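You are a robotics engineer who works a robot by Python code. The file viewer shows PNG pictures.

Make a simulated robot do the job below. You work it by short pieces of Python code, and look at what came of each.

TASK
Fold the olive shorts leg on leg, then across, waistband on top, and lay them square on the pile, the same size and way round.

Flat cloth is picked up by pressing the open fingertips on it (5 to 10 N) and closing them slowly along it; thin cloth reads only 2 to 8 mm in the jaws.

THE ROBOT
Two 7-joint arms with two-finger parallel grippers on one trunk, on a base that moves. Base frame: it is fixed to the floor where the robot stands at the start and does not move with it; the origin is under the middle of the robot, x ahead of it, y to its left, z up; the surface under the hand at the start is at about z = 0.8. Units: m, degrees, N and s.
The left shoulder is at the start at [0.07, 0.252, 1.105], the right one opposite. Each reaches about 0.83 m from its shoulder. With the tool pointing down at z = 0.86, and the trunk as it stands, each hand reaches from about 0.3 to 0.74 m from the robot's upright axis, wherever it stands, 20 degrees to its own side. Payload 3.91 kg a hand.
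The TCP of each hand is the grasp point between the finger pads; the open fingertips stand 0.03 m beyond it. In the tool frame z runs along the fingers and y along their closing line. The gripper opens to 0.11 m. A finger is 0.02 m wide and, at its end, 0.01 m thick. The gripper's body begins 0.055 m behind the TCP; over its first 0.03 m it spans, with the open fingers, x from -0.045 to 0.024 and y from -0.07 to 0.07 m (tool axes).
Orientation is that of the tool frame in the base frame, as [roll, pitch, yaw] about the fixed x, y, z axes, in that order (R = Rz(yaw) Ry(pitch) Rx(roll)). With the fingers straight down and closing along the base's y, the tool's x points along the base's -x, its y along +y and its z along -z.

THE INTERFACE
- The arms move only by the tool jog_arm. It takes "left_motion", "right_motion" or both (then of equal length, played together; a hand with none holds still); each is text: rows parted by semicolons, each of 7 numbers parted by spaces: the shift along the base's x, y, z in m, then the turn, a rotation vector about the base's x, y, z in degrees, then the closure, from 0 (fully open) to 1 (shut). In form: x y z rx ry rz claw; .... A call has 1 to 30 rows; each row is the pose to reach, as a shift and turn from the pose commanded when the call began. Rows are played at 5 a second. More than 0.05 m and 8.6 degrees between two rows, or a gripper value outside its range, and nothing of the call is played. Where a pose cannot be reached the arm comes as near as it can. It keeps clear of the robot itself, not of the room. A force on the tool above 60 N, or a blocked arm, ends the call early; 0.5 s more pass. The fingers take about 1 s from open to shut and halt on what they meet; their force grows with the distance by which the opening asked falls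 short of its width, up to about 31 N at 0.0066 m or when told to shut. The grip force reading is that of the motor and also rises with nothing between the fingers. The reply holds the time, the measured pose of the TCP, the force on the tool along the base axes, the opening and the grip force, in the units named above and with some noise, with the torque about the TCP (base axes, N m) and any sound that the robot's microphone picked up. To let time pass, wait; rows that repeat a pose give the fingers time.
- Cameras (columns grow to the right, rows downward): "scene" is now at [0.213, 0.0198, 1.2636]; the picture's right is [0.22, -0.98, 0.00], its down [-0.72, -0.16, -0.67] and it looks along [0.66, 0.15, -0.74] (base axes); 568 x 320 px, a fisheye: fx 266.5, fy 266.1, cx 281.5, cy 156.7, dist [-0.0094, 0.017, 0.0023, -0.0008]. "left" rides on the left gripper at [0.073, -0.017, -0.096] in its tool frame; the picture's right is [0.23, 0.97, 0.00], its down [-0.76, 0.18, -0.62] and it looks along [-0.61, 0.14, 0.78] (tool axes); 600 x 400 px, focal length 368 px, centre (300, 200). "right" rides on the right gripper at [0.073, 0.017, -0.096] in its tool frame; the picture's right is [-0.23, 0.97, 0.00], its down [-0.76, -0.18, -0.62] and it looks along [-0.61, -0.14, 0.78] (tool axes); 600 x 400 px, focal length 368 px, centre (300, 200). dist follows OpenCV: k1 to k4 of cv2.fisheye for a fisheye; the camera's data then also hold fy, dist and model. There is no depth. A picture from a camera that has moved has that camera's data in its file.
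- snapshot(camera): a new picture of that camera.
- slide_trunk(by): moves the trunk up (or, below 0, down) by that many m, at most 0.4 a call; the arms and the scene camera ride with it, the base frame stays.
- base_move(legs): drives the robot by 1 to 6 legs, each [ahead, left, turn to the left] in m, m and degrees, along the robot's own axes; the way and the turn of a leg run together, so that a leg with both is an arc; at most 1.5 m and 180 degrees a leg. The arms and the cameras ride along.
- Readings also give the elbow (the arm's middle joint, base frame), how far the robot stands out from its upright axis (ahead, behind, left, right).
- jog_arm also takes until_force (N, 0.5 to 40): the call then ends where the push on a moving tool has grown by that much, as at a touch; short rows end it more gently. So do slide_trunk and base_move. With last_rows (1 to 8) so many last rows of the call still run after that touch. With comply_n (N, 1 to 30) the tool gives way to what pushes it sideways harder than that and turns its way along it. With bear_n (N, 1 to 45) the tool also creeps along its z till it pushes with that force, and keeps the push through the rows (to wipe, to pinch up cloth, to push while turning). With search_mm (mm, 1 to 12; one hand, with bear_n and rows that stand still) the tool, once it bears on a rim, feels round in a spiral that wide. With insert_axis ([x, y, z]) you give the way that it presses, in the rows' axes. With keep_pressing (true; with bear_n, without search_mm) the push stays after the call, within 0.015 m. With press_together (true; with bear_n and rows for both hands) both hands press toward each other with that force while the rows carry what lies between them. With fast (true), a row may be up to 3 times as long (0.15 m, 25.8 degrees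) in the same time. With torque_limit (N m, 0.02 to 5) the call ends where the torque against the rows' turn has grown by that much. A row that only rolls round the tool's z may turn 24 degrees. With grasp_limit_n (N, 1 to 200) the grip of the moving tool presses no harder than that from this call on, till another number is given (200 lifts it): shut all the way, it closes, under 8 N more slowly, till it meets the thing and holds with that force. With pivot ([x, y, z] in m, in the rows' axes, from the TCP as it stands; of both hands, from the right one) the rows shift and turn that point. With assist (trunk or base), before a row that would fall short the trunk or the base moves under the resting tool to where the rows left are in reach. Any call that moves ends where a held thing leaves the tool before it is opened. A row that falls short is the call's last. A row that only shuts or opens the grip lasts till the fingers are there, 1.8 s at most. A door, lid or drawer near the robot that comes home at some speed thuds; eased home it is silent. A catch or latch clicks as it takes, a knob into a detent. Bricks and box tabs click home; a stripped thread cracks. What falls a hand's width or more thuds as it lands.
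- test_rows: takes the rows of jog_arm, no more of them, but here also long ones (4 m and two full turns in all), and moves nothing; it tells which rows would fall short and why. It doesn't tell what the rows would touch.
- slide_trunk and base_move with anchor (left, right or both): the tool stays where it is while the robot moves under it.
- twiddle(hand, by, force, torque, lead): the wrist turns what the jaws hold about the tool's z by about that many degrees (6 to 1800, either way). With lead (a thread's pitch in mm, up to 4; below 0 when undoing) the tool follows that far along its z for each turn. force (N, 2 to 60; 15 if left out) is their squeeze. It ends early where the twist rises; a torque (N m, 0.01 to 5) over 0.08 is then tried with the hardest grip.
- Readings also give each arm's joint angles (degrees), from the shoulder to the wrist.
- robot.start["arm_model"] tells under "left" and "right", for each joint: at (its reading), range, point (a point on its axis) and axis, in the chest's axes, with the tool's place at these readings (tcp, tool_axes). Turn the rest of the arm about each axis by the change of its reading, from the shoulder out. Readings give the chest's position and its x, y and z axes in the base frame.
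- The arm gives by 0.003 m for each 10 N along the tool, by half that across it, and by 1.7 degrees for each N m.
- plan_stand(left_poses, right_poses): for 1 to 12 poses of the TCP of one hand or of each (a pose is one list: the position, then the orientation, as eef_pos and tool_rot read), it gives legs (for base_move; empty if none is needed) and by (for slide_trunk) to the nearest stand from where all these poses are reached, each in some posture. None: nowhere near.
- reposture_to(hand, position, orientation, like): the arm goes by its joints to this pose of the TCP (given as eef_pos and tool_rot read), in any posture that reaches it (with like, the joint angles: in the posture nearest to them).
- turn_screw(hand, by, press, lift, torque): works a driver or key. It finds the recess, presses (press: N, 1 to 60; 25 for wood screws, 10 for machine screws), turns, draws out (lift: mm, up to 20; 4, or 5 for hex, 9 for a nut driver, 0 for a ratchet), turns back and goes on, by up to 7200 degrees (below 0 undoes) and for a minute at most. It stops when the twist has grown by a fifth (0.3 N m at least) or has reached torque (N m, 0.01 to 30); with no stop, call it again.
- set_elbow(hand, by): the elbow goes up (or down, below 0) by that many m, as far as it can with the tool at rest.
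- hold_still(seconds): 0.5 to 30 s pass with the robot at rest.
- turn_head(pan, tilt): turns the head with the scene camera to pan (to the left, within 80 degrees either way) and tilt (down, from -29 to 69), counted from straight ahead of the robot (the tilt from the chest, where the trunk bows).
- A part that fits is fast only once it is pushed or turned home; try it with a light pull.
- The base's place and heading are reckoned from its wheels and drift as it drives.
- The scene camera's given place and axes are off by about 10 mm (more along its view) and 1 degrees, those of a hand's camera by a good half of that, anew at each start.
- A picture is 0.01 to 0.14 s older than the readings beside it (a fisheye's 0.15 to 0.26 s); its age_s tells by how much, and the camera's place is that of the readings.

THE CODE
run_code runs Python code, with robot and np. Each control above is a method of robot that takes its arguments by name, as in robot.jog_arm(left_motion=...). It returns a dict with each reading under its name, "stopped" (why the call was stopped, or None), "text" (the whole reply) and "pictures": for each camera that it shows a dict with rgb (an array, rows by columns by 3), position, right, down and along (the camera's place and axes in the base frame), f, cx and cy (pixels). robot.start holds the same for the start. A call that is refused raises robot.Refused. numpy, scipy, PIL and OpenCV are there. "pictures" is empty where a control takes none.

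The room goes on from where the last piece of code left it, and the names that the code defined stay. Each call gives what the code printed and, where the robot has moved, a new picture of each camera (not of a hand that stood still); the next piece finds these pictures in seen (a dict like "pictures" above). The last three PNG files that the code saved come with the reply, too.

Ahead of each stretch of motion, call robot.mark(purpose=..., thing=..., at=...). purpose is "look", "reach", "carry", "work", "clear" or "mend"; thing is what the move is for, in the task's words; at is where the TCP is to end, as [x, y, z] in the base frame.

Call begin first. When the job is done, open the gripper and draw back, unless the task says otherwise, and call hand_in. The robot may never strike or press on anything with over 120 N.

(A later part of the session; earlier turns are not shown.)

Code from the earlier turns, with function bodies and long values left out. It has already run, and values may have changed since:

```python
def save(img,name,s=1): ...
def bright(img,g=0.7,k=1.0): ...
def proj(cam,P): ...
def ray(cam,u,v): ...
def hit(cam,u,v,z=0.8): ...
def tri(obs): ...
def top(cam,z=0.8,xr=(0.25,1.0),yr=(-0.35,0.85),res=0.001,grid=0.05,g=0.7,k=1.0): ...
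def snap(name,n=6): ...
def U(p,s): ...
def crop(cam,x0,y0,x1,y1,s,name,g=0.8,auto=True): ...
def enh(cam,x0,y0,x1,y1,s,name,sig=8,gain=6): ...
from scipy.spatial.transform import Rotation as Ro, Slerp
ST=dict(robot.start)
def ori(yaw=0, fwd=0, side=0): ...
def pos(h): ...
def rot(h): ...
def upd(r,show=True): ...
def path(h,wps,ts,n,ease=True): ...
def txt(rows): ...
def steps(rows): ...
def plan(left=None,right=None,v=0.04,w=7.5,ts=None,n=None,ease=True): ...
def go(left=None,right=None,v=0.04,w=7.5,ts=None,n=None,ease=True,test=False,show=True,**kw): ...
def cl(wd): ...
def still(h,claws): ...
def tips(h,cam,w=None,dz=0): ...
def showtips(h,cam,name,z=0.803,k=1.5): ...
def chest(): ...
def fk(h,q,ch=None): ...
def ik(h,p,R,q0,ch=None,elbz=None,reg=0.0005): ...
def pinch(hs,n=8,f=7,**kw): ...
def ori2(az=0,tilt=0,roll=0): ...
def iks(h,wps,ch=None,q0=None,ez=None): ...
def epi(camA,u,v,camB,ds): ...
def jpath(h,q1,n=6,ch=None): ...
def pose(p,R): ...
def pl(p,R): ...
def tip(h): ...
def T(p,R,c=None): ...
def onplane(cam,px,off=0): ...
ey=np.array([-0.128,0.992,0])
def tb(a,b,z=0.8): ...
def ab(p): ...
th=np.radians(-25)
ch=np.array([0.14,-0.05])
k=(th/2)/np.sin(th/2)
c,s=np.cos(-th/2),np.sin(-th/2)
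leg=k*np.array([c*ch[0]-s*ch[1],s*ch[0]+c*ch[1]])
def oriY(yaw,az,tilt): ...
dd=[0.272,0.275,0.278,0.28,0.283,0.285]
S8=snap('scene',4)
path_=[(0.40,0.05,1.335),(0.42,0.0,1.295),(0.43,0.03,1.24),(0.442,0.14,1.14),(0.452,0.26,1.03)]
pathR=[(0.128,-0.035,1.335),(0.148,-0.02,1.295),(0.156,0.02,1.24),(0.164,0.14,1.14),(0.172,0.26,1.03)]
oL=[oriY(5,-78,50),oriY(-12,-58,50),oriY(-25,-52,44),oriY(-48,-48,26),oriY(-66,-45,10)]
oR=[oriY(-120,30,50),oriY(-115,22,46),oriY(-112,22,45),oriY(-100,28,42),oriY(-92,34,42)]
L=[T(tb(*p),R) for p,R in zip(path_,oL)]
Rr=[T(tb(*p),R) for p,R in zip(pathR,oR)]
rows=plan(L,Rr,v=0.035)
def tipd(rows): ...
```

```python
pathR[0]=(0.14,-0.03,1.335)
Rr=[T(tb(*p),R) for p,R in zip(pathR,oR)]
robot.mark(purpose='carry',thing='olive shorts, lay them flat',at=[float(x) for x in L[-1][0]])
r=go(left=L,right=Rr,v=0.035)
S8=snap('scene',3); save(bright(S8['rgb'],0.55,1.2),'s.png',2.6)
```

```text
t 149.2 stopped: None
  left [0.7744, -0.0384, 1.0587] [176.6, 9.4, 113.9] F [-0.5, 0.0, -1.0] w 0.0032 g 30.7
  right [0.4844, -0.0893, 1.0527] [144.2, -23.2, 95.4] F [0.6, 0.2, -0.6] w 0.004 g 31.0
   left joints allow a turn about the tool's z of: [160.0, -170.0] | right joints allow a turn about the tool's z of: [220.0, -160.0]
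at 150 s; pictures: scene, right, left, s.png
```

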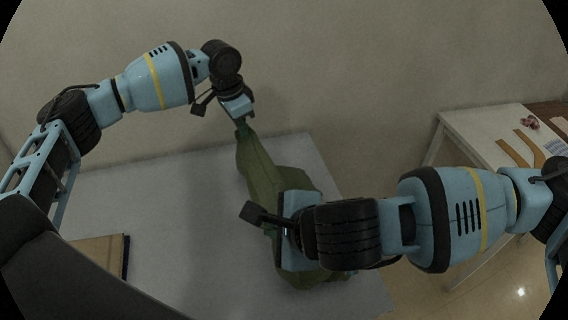

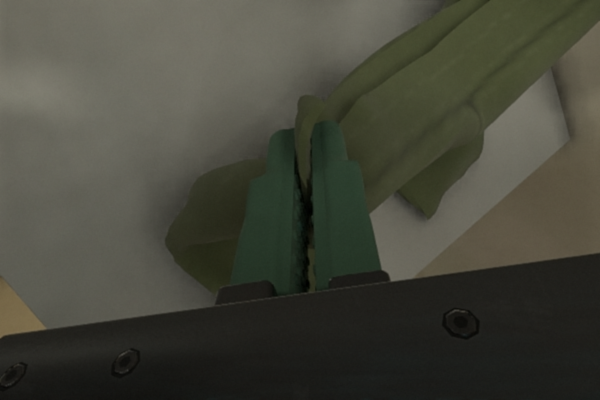

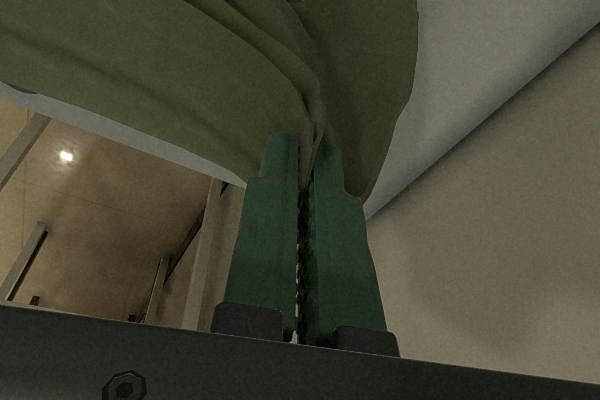

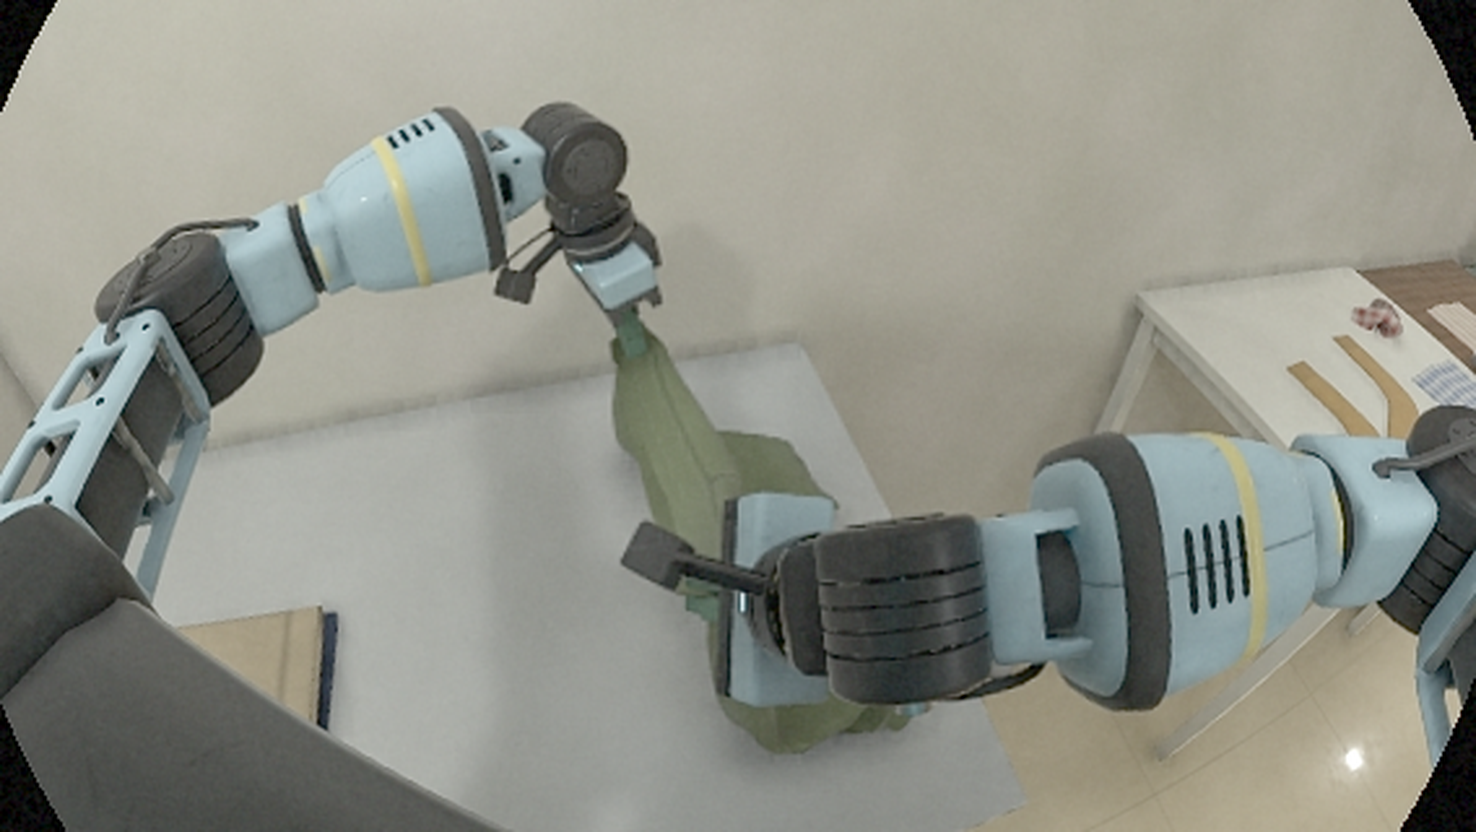

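```python
def drive(dx,dy,dth=0,**kw):
    # world displacement and turn as one arc
    h=np.radians(ST['robot x, y, heading'][2]); th=np.radians(dth); k=1 if abs(th)<1e-6 else (th/2)/np.sin(th/2)
    a=-(h+th/2); c,s=np.cos(a),np.sin(a)
    r=upd(robot.base_move(legs=[[float(k*(c*dx-s*dy)),float(k*(s*dx+c*dy)),float(dth)]],**kw)); print('base',ST['robot x, y, heading']); return r
r=drive(*(0.18*ey[:2]))
print(ab(tip('left')),ab(tip('right')))
path_=[(0.458,0.515,0.94),(0.462,0.575,0.85)]
pathR=[(0.168,0.515,0.94),(0.165,0.578,0.85)]
oL=[oriY(-76,-60,4),oriY(-83,187,5)]
oR=[oriY(-87,36,42),oriY(-83,36,42)]
L=[T(tb(*p),R) for p,R in zip(path_,oL)]
Rr=[T(tb(*p),R) for p,R in zip(pathR,oR)]
iks('left',L); iks('right',Rr); t=go(left=L,right=Rr,test=True)
if 'every row' in t['text']:
    robot.mark(purpose='carry',thing='olive shorts, lay them flat',at=[float(x) for x in L[-1][0]])
    r=go(left=L,right=Rr,v=0.03)
    S8=snap('scene',3); save(bright(S8['rgb'],0.55,1.2),'s.png',2.6)
```

```text
t 151.4 stopped: None
  left [0.7521, 0.1433, 1.0586] [176.7, 9.5, 114.0] F [-0.1, 0.6, -0.9] w 0.0032 g 31.1
  right [0.4622, 0.0922, 1.0528] [144.2, -23.0, 95.3] F [0.8, 0.7, -0.9] w 0.004 g 31.2
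base [0.1195, 0.1283, -25.1]
[0.453 0.443] [0.174 0.443]
left [0.75  0.213 0.97 ] [ 89.  48. -91.  77.  86. -76. -21.] err 0.0 elb [0.55 0.46 1.21]
left [0.75  0.272 0.88 ] [ 80.  47. -93.  65.  89. -73. -40.] err 0.0 elb [0.54 0.46 1.18]
right [0.447 0.163 0.962] [  85.    0. -108.  112. -149.   59.   13.] err 0.0 elb [ 0.32 -0.21  1.17]
right [0.436 0.225 0.872] [  73.  -11. -115.   97. -160.   55.   13.] err 0.0 elb [ 0.31 -0.14  1.11]
8 rows; every row is in reach
t 154.4 stopped: None
  left [0.7502, 0.2697, 0.8802] [-175.0, 0.1, 97.1] F [-0.3, 0.1, -0.4] w 0.0032 g 31.1
  right [0.4365, 0.2222, 0.8728] [142.0, -19.2, 103.5] F [0.7, 0.1, -0.4] w 0.004 g 30.8
   left joints allow a turn about the tool's z of: [130.0, -210.0] | right joints allow a turn about the tool's z of: [180.0, -40.0]
at 154 s; pictures: scene, right, left, s.png
```

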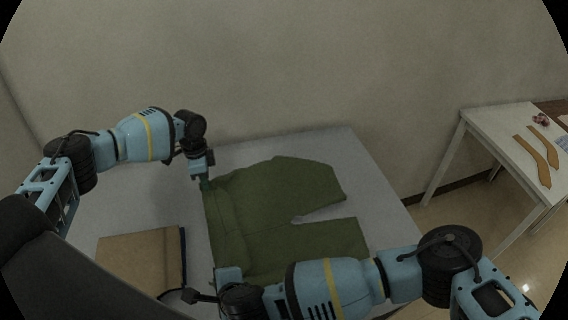

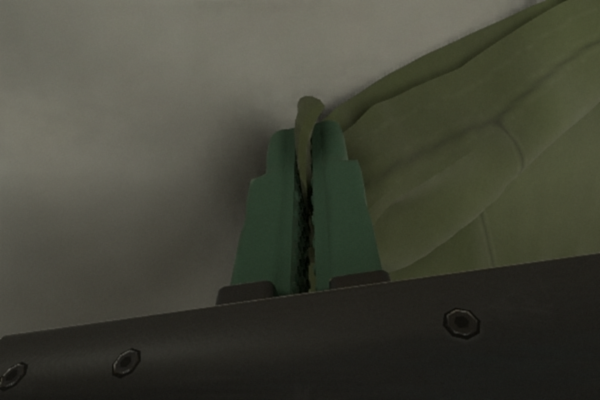

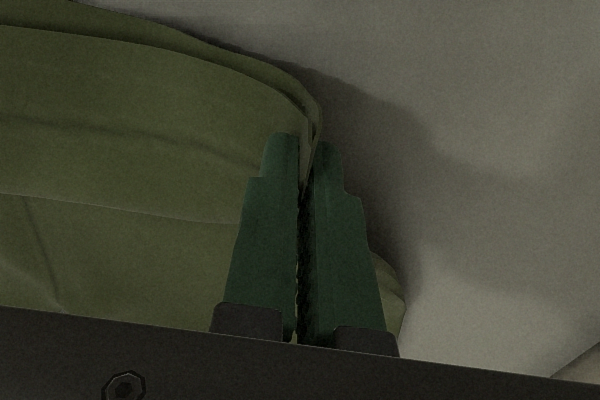

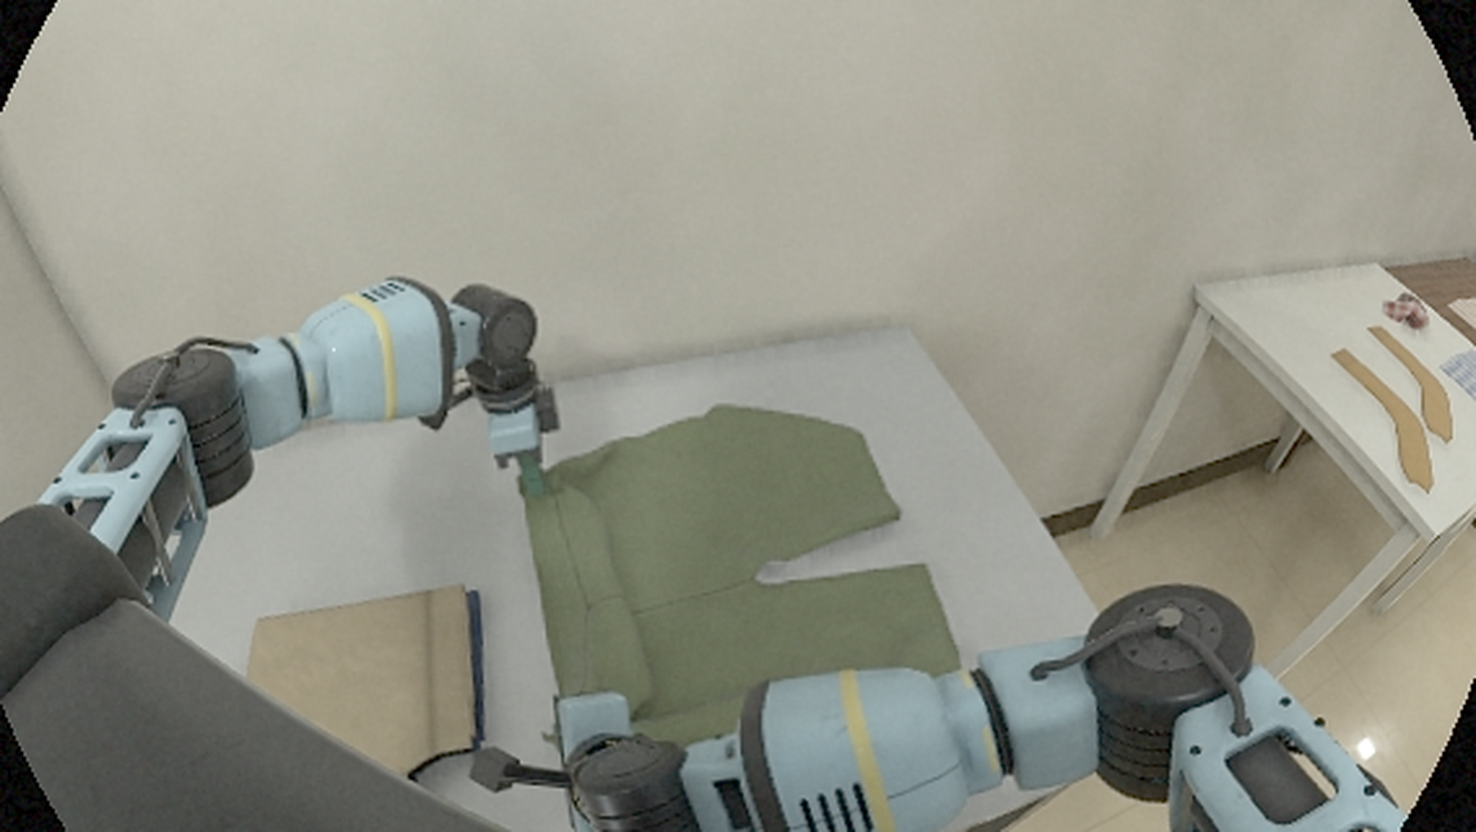

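```python
L=[T(tb(0.470,0.592,0.822),oriY(-83,187,5))]
Rr=[T(tb(0.158,0.595,0.822),oriY(-83,30,42))]
t=go(left=L,right=Rr,test=True)
r=go(left=L,right=Rr,v=0.012)
robot.mark(purpose='clear',thing='olive shorts, near waistband corner',at=[0.42,-0.1,1.0])
r=upd(robot.jog_arm(right_motion=still('right',[cl(0.022),cl(0.022)])))
Rr=[T(tb(0.125,0.59,0.85),oriY(-83,30,42),cl(0.025)),T(tb(0.11,0.52,0.92),oriY(-70,30,32),cl(0.04)),T(tb(0.06,0.16,0.98),oriY(-5,0,5),cl(0.06))]
iks('right',Rr); t=go(right=Rr,test=True)
```

```text
1 rows; every row is in reach
t 155.7 stopped: None
  left [0.756, 0.2891, 0.8515] [-175.0, 0.1, 97.1] F [-0.6, 0.1, -0.2] w 0.0032 g 31.2
  right [0.4259, 0.2424, 0.8442] [140.0, -15.1, 102.6] F [0.7, 0.1, -0.1] w 0.004 g 31.1
   left joints allow a turn about the tool's z of: [120.0, -210.0] | right joints allow a turn about the tool's z of: [160.0, 0.0]
t 156.7 stopped: None
  left [0.7561, 0.2892, 0.8518] [-175.0, 0.0, 97.1] F [-0.2, 0.2, -0.4] w 0.0032 g 31.5
  right [0.4258, 0.2423, 0.844] [140.0, -15.2, 102.6] F [0.2, 0.3, -0.2] w 0.022 g 0.1
   right joints allow a turn about the tool's z of: [160.0, 0.0]
right [0.394 0.233 0.872] [  72.  -14. -119.  101. -164.   67.   18.] err 0.0 elb [ 0.31 -0.12  1.1 ]
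right [0.392 0.164 0.945] [  89.   -6. -112.  116. -141.   68.    2.] err 0.0 elb [ 0.34 -0.18  1.19]
right [ 0.399 -0.192  1.01 ] [ 104.   43. -108.  118.  -97.   73. -124.] err 0.0 elb [ 0.17 -0.4   1.28]
17 rows; every row is in reach
at 157 s; pictures: scene, right, left
```

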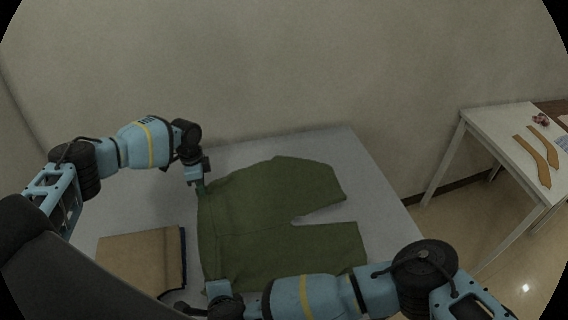

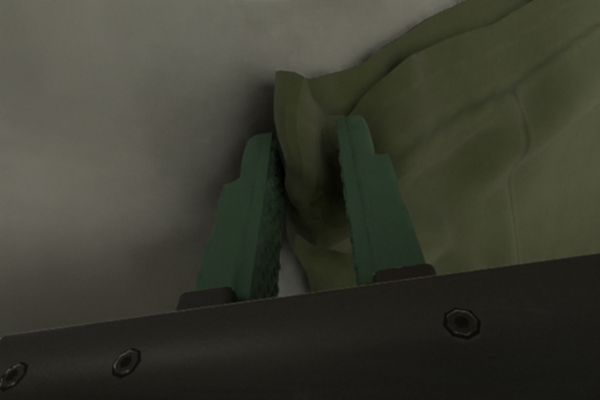

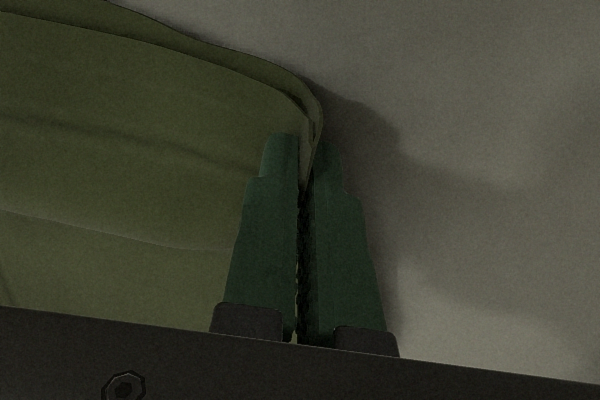

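```python
Rr=[T(tb(0.125,0.59,0.85),oriY(-83,30,42),cl(0.025)),T(tb(0.11,0.52,0.92),oriY(-70,30,32),cl(0.04)),T(tb(0.02,0.15,0.98),oriY(5,0,0),cl(0.08))]
t=go(right=Rr,test=True)
r=go(right=Rr,w=8)
S9=snap('scene',8); R9=snap('right',6)
save(bright(S9['rgb'],0.55,1.2),'s.png',2.6)
save(np.hstack([top(S9,0.805,(0.28,1.05),(-0.37,0.42),0.001,g=0.55),top(R9,0.805,(0.28,1.05),(-0.37,0.42),0.001,g=0.55)]),'t.png')
```

```text
19 rows; every row is in reach
t 160.9 stopped: None
  left [0.7561, 0.2894, 0.8518] [-175.0, 0.1, 97.1] F [-0.1, 0.1, -0.2] w 0.0032 g 30.9
  right [0.3638, -0.206, 1.0101] [-179.8, 0.2, -174.9] F [0.0, 0.3, 0.0] w 0.081 g 0.0
   right joints allow a turn about the tool's z of: [310.0, -30.0]
at 161 s; pictures: scene, right, s.png, t.png
```

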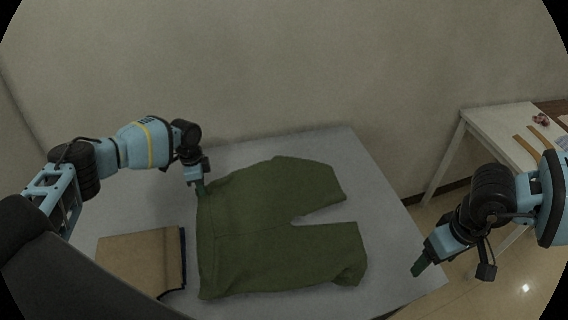

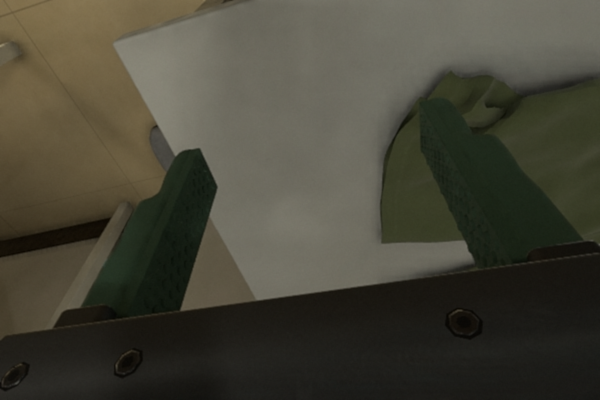

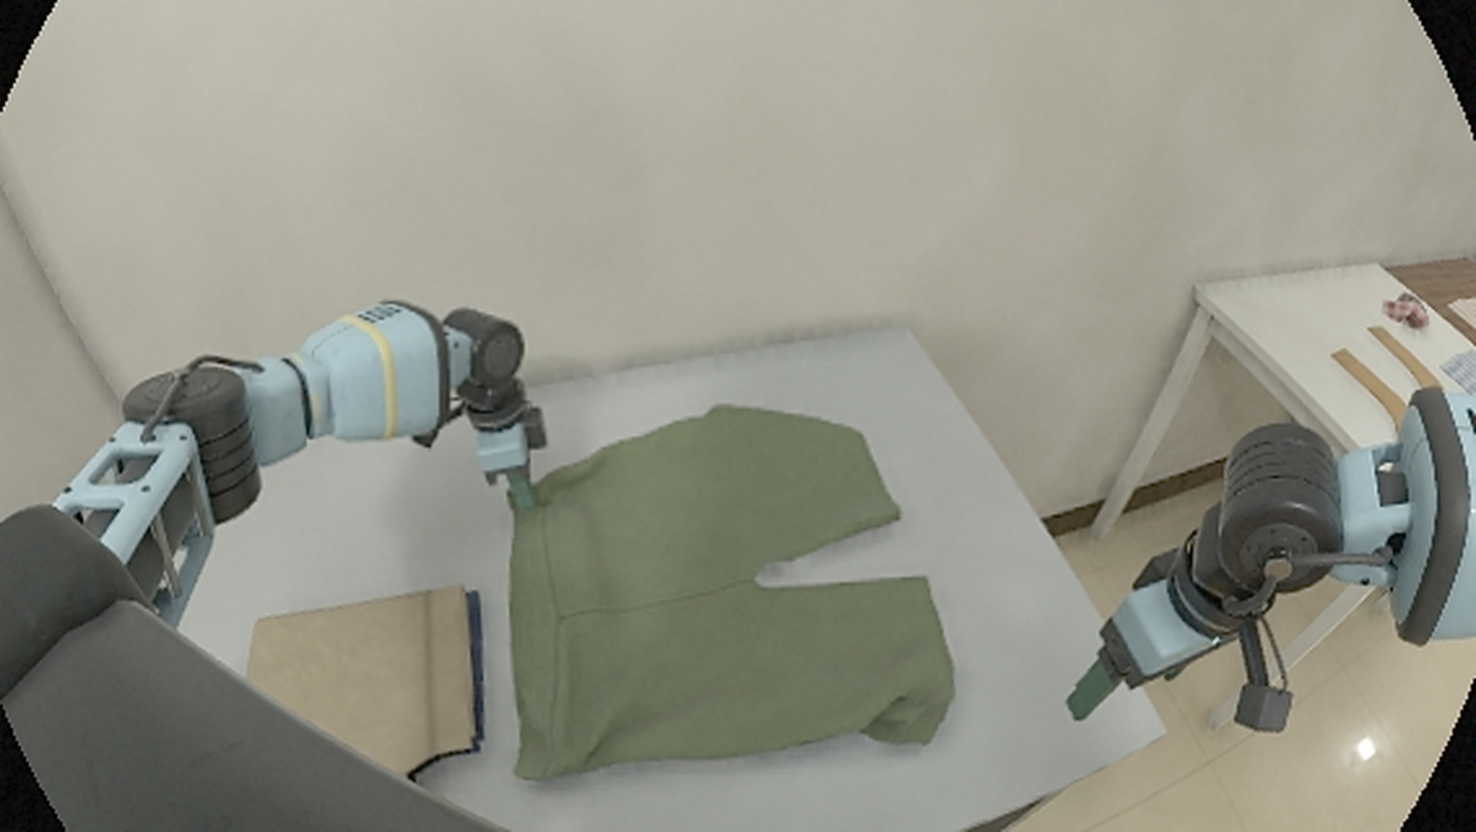

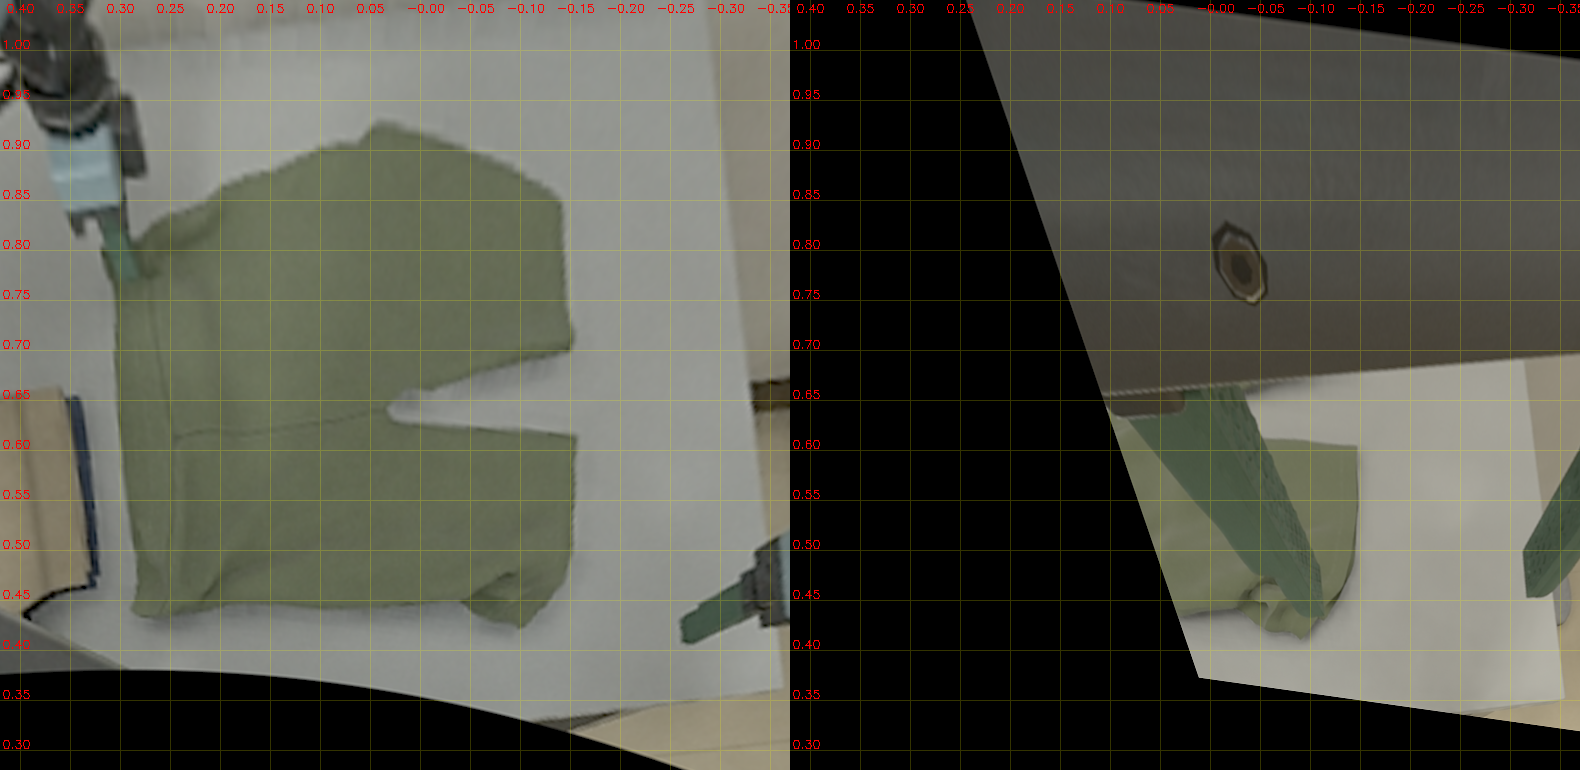

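```python
R9=snap('right',15); crop(R9,370,50,560,190,6,'a.png',g=0.55)
S9=snap('scene',20); crop(S9,270,215,390,305,9,'b.png',g=0.55); crop(S9,190,140,360,230,7,'c.png',g=0.55)
```

```text
at 161 s; pictures: a.png, b.png, c.png
```

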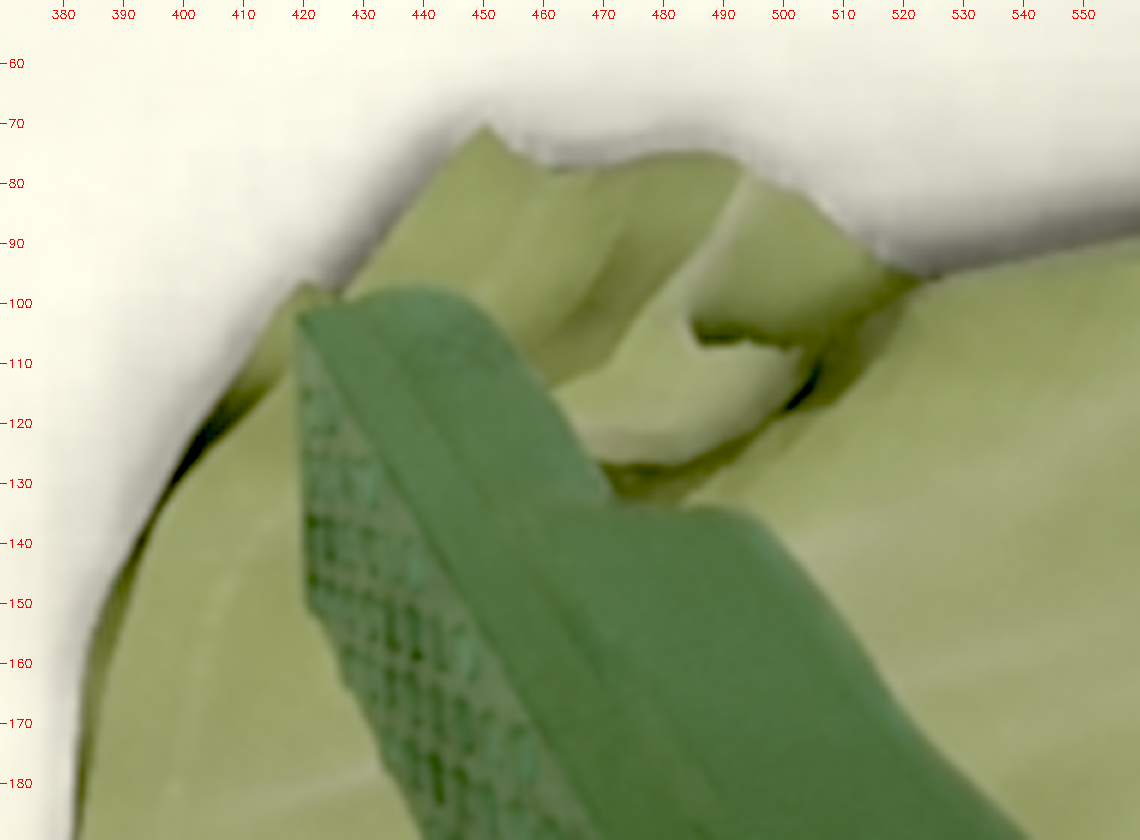

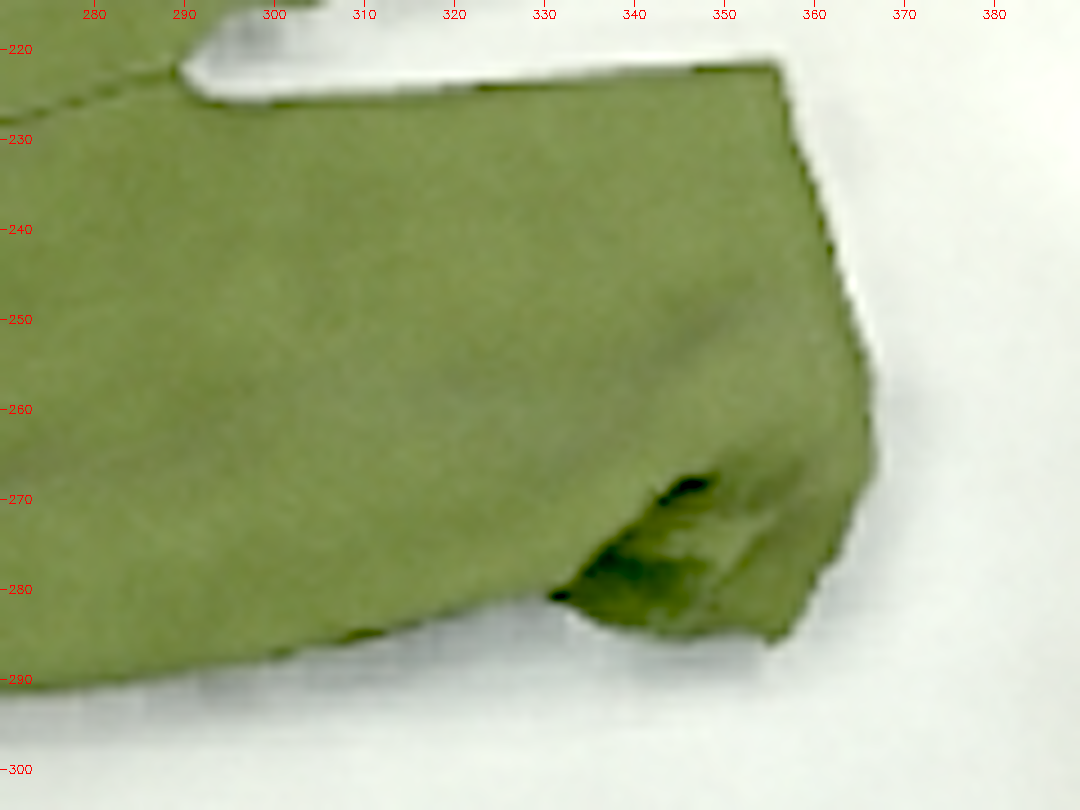

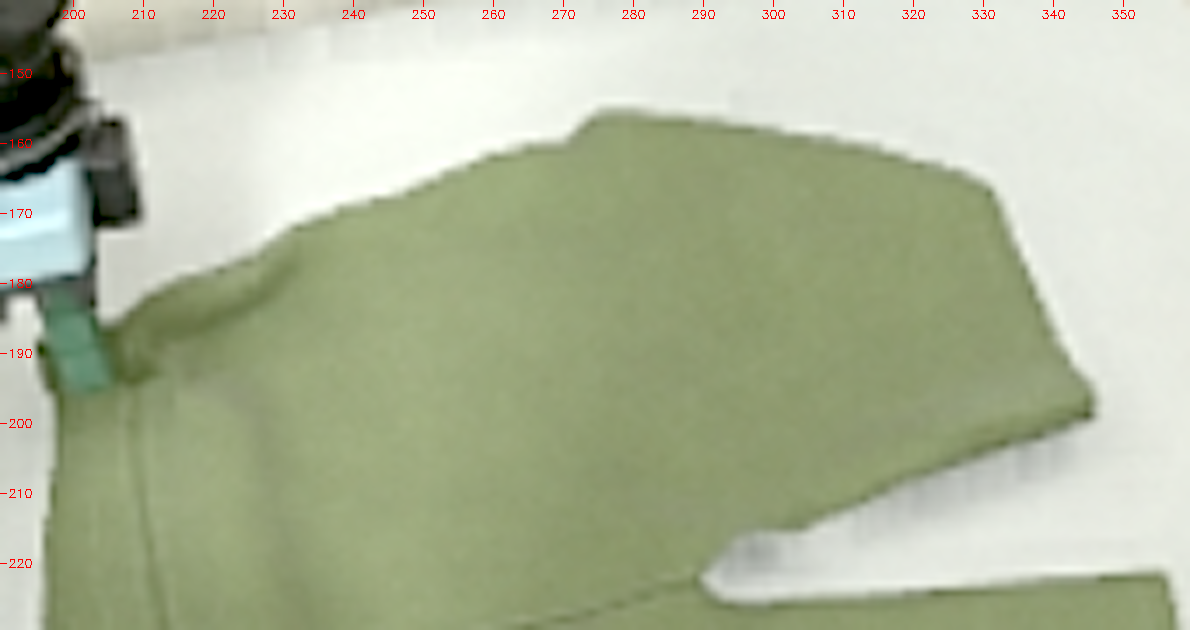

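```python
print(hit(R9,450,70,0.805),hit(R9,428,97,0.805),hit(R9,492,77,0.805),hit(R9,520,96,0.805),tri([(R9,450,70),(S9,355.5,286.5)]))
robot.mark(purpose='reach',thing='olive shorts, near hem corner',at=[0.427,-0.088,0.83])
Rr=[T([0.42,-0.10,0.87],ori(-16),cl(0.05)),T([0.427,-0.088,0.822],ori(-20),cl(0.042))]
t=go(right=Rr,test=True)
r=go(right=Rr,v=0.035)
R10=snap('right',4); showtips('right',R10,'r.png',k=1.3)
```

```text
[ 0.4103801  -0.09028079  0.805     ] [ 0.4314473  -0.10630317  0.805     ] [ 0.42111919 -0.05530334  0.805     ] [ 0.44141781 -0.02864943  0.805     ] (array([ 0.41206775, -0.09398202,  0.81544688]), [array([-0.9,  7.3]), array([0.1, 2.2])])
7 rows; every row is in reach
t 162.9 stopped: None
  left [0.7562, 0.2893, 0.8516] [-175.0, 0.0, 97.1] F [-0.1, 0.1, -0.3] w 0.0032 g 30.8
  right [0.4274, -0.0879, 0.8516] [-179.7, -0.3, 160.1] F [0.4, 0.6, 0.2] w 0.042 g 0.1
   right joints allow a turn about the tool's z of: [280.0, -70.0]
at 163 s; pictures: scene, right, r.png
```

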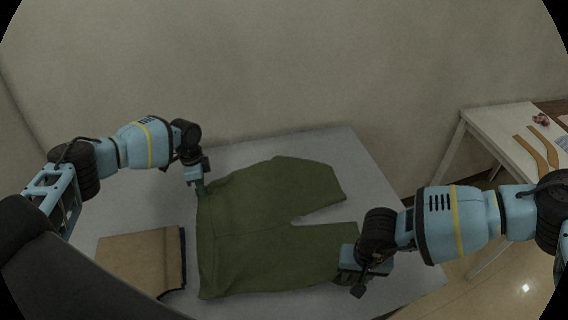

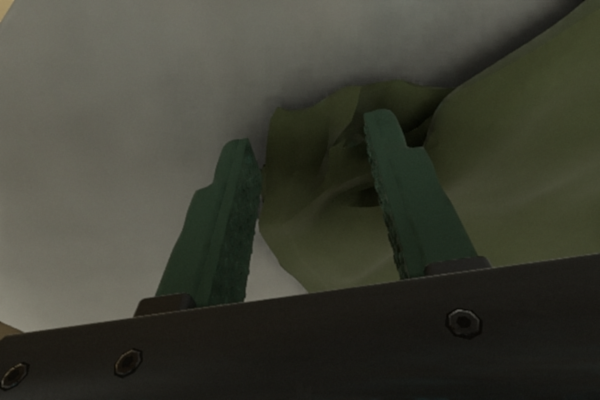

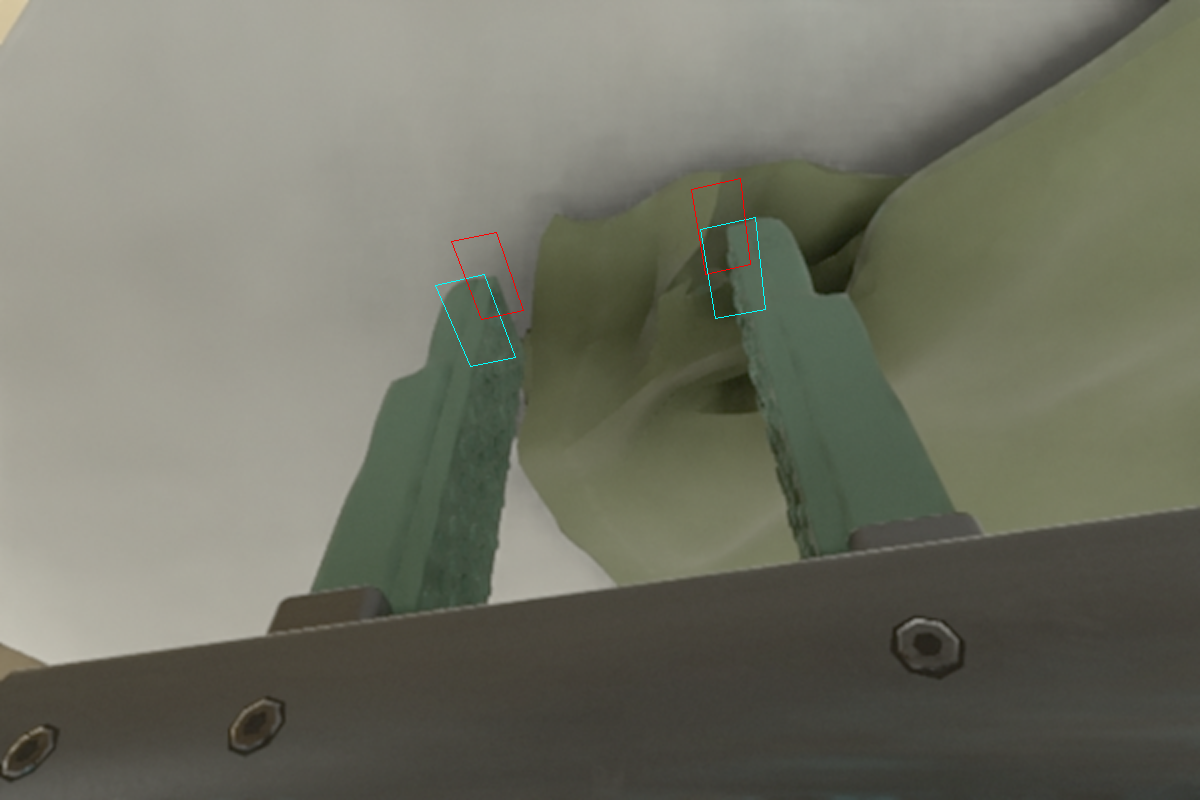

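```python
def touch(hs,d=0.035,f=3):
    a={h:[(pos(h)+[0,0,-d],)] for h in hs}
    return go(**a,v=0.006,ease=False,until_force=f,show=False)
r=touch(['right']); print(pos('right'),r['stopped'])
r=pinch(['right'])
robot.mark(purpose='work',thing='olive shorts, pull the near leg flat',at=[0.372,-0.15,0.85])
Rr=[T([0.412,-0.105,0.835],ori(-10)),T([0.372,-0.152,0.845],ori(10))]
r=go(right=Rr,v=0.015)
S10=snap('scene',6); R10=snap('right',4)
save(top(S10,0.805,(0.28,1.05),(-0.37,0.42),0.0008,g=0.55),'t.png'); save(bright(R10['rgb'],0.55,1.3),'r.png',2)
```

```text
[ 0.4274 -0.0881  0.8366] stopped in row 4 (right hand): the force on the tool changed by as much as was asked; the commanded pose now lies on the row's line, as far along as the tool got
t 171.7 stopped: None
  left [0.7559, 0.2895, 0.8518] [-175.0, 0.1, 97.1] F [-0.1, 0.1, -0.1] w 0.0032 g 31.2
  right [0.4276, -0.0878, 0.8362] [179.6, 0.2, 160.1] F [1.0, 0.4, 6.6] w 0.0065 g 7.3
   right joints allow a turn about the tool's z of: [280.0, -70.0]
t 173.8 stopped: None
  left [0.7559, 0.2889, 0.8517] [-174.9, 0.1, 97.1] F [-1.1, -1.0, -0.5] w 0.0032 g 31.0
  right [0.3712, -0.1522, 0.8711] [-179.5, -0.4, -170.1] F [1.6, 2.0, -0.2] w 0.003 g 30.6
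   right joints allow a turn about the tool's z of: [340.0, -50.0]
at 174 s; pictures: scene, right, t.png, r.png
```

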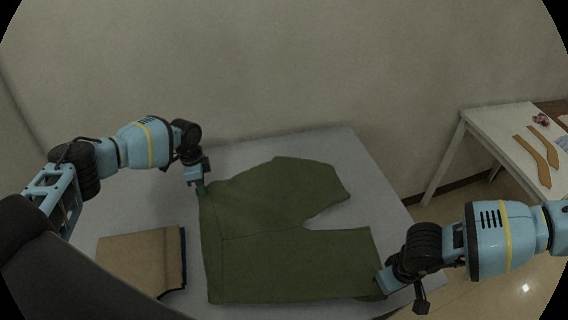

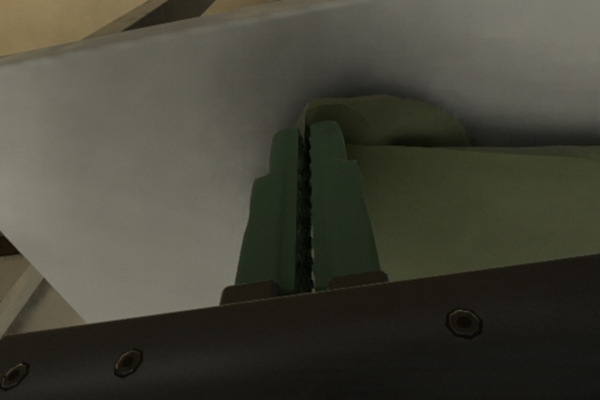

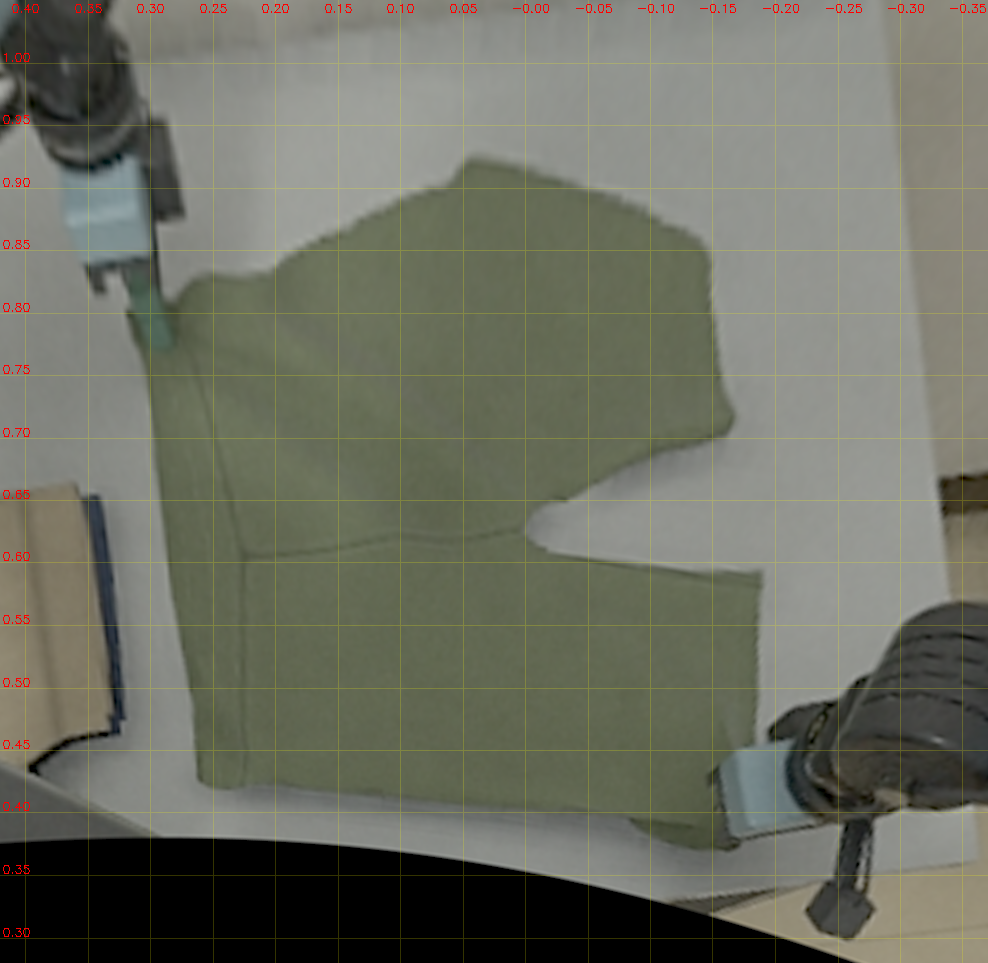

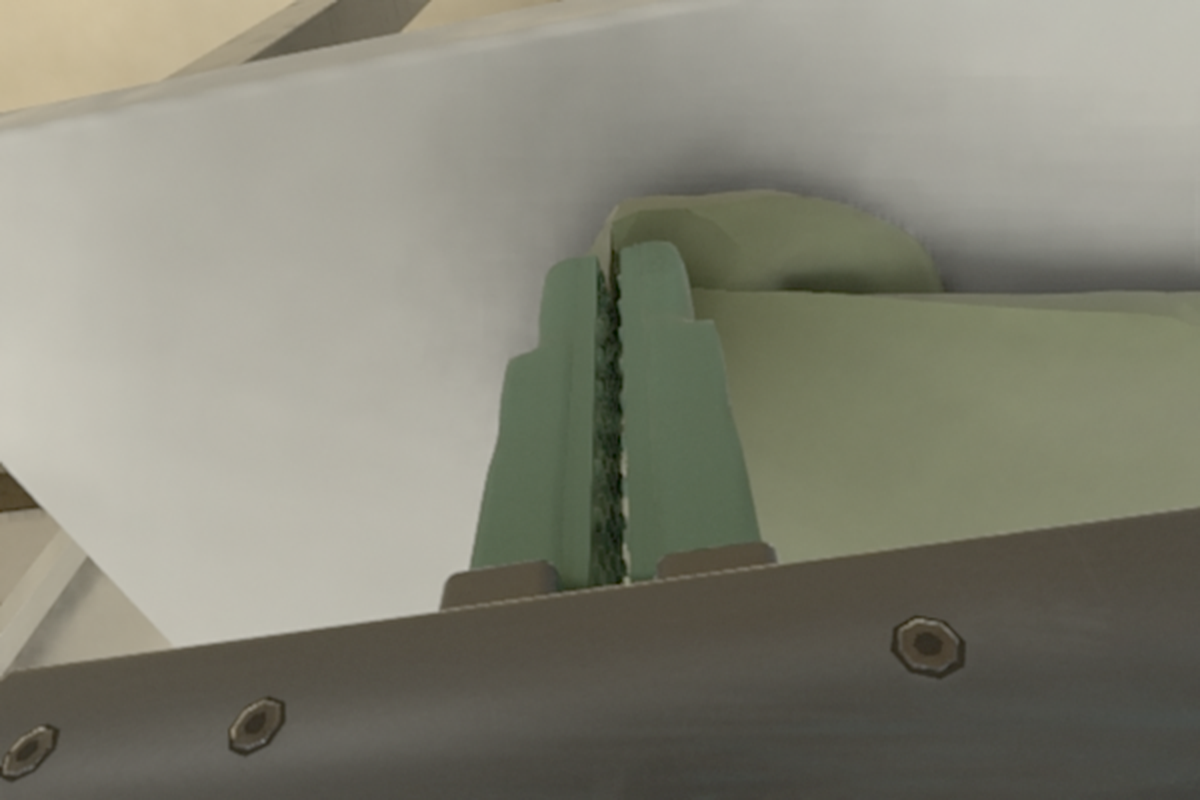

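```python
robot.mark(purpose='work',thing='olive shorts, free the tucked side seam',at=[0.46,-0.10,1.02])
Rr=[T([0.40,-0.13,0.92],ori(5,10,12)),T([0.47,-0.095,0.99],ori(0,20,25))]
t=go(right=Rr,test=True)
r=go(right=Rr,v=0.03)
S10=snap('scene',6); R10=snap('right',4)
crop(S10,180,140,450,320,5,'a.png',g=0.55); save(bright(R10['rgb'],0.55,1.3),'r.png',2)
```

```text
6 rows; every row is in reach
t 176.2 stopped: None
  left [0.756, 0.2892, 0.8517] [-175.0, 0.1, 97.1] F [-0.5, -0.2, -0.3] w 0.0032 g 31.0
  right [0.4605, -0.1079, 1.0161] [153.7, 19.5, 175.4] F [0.3, 0.5, -0.5] w 0.003 g 31.0
   right joints allow a turn about the tool's z of: [300.0, -40.0]
at 178 s; pictures: scene, right, a.png, r.png
```

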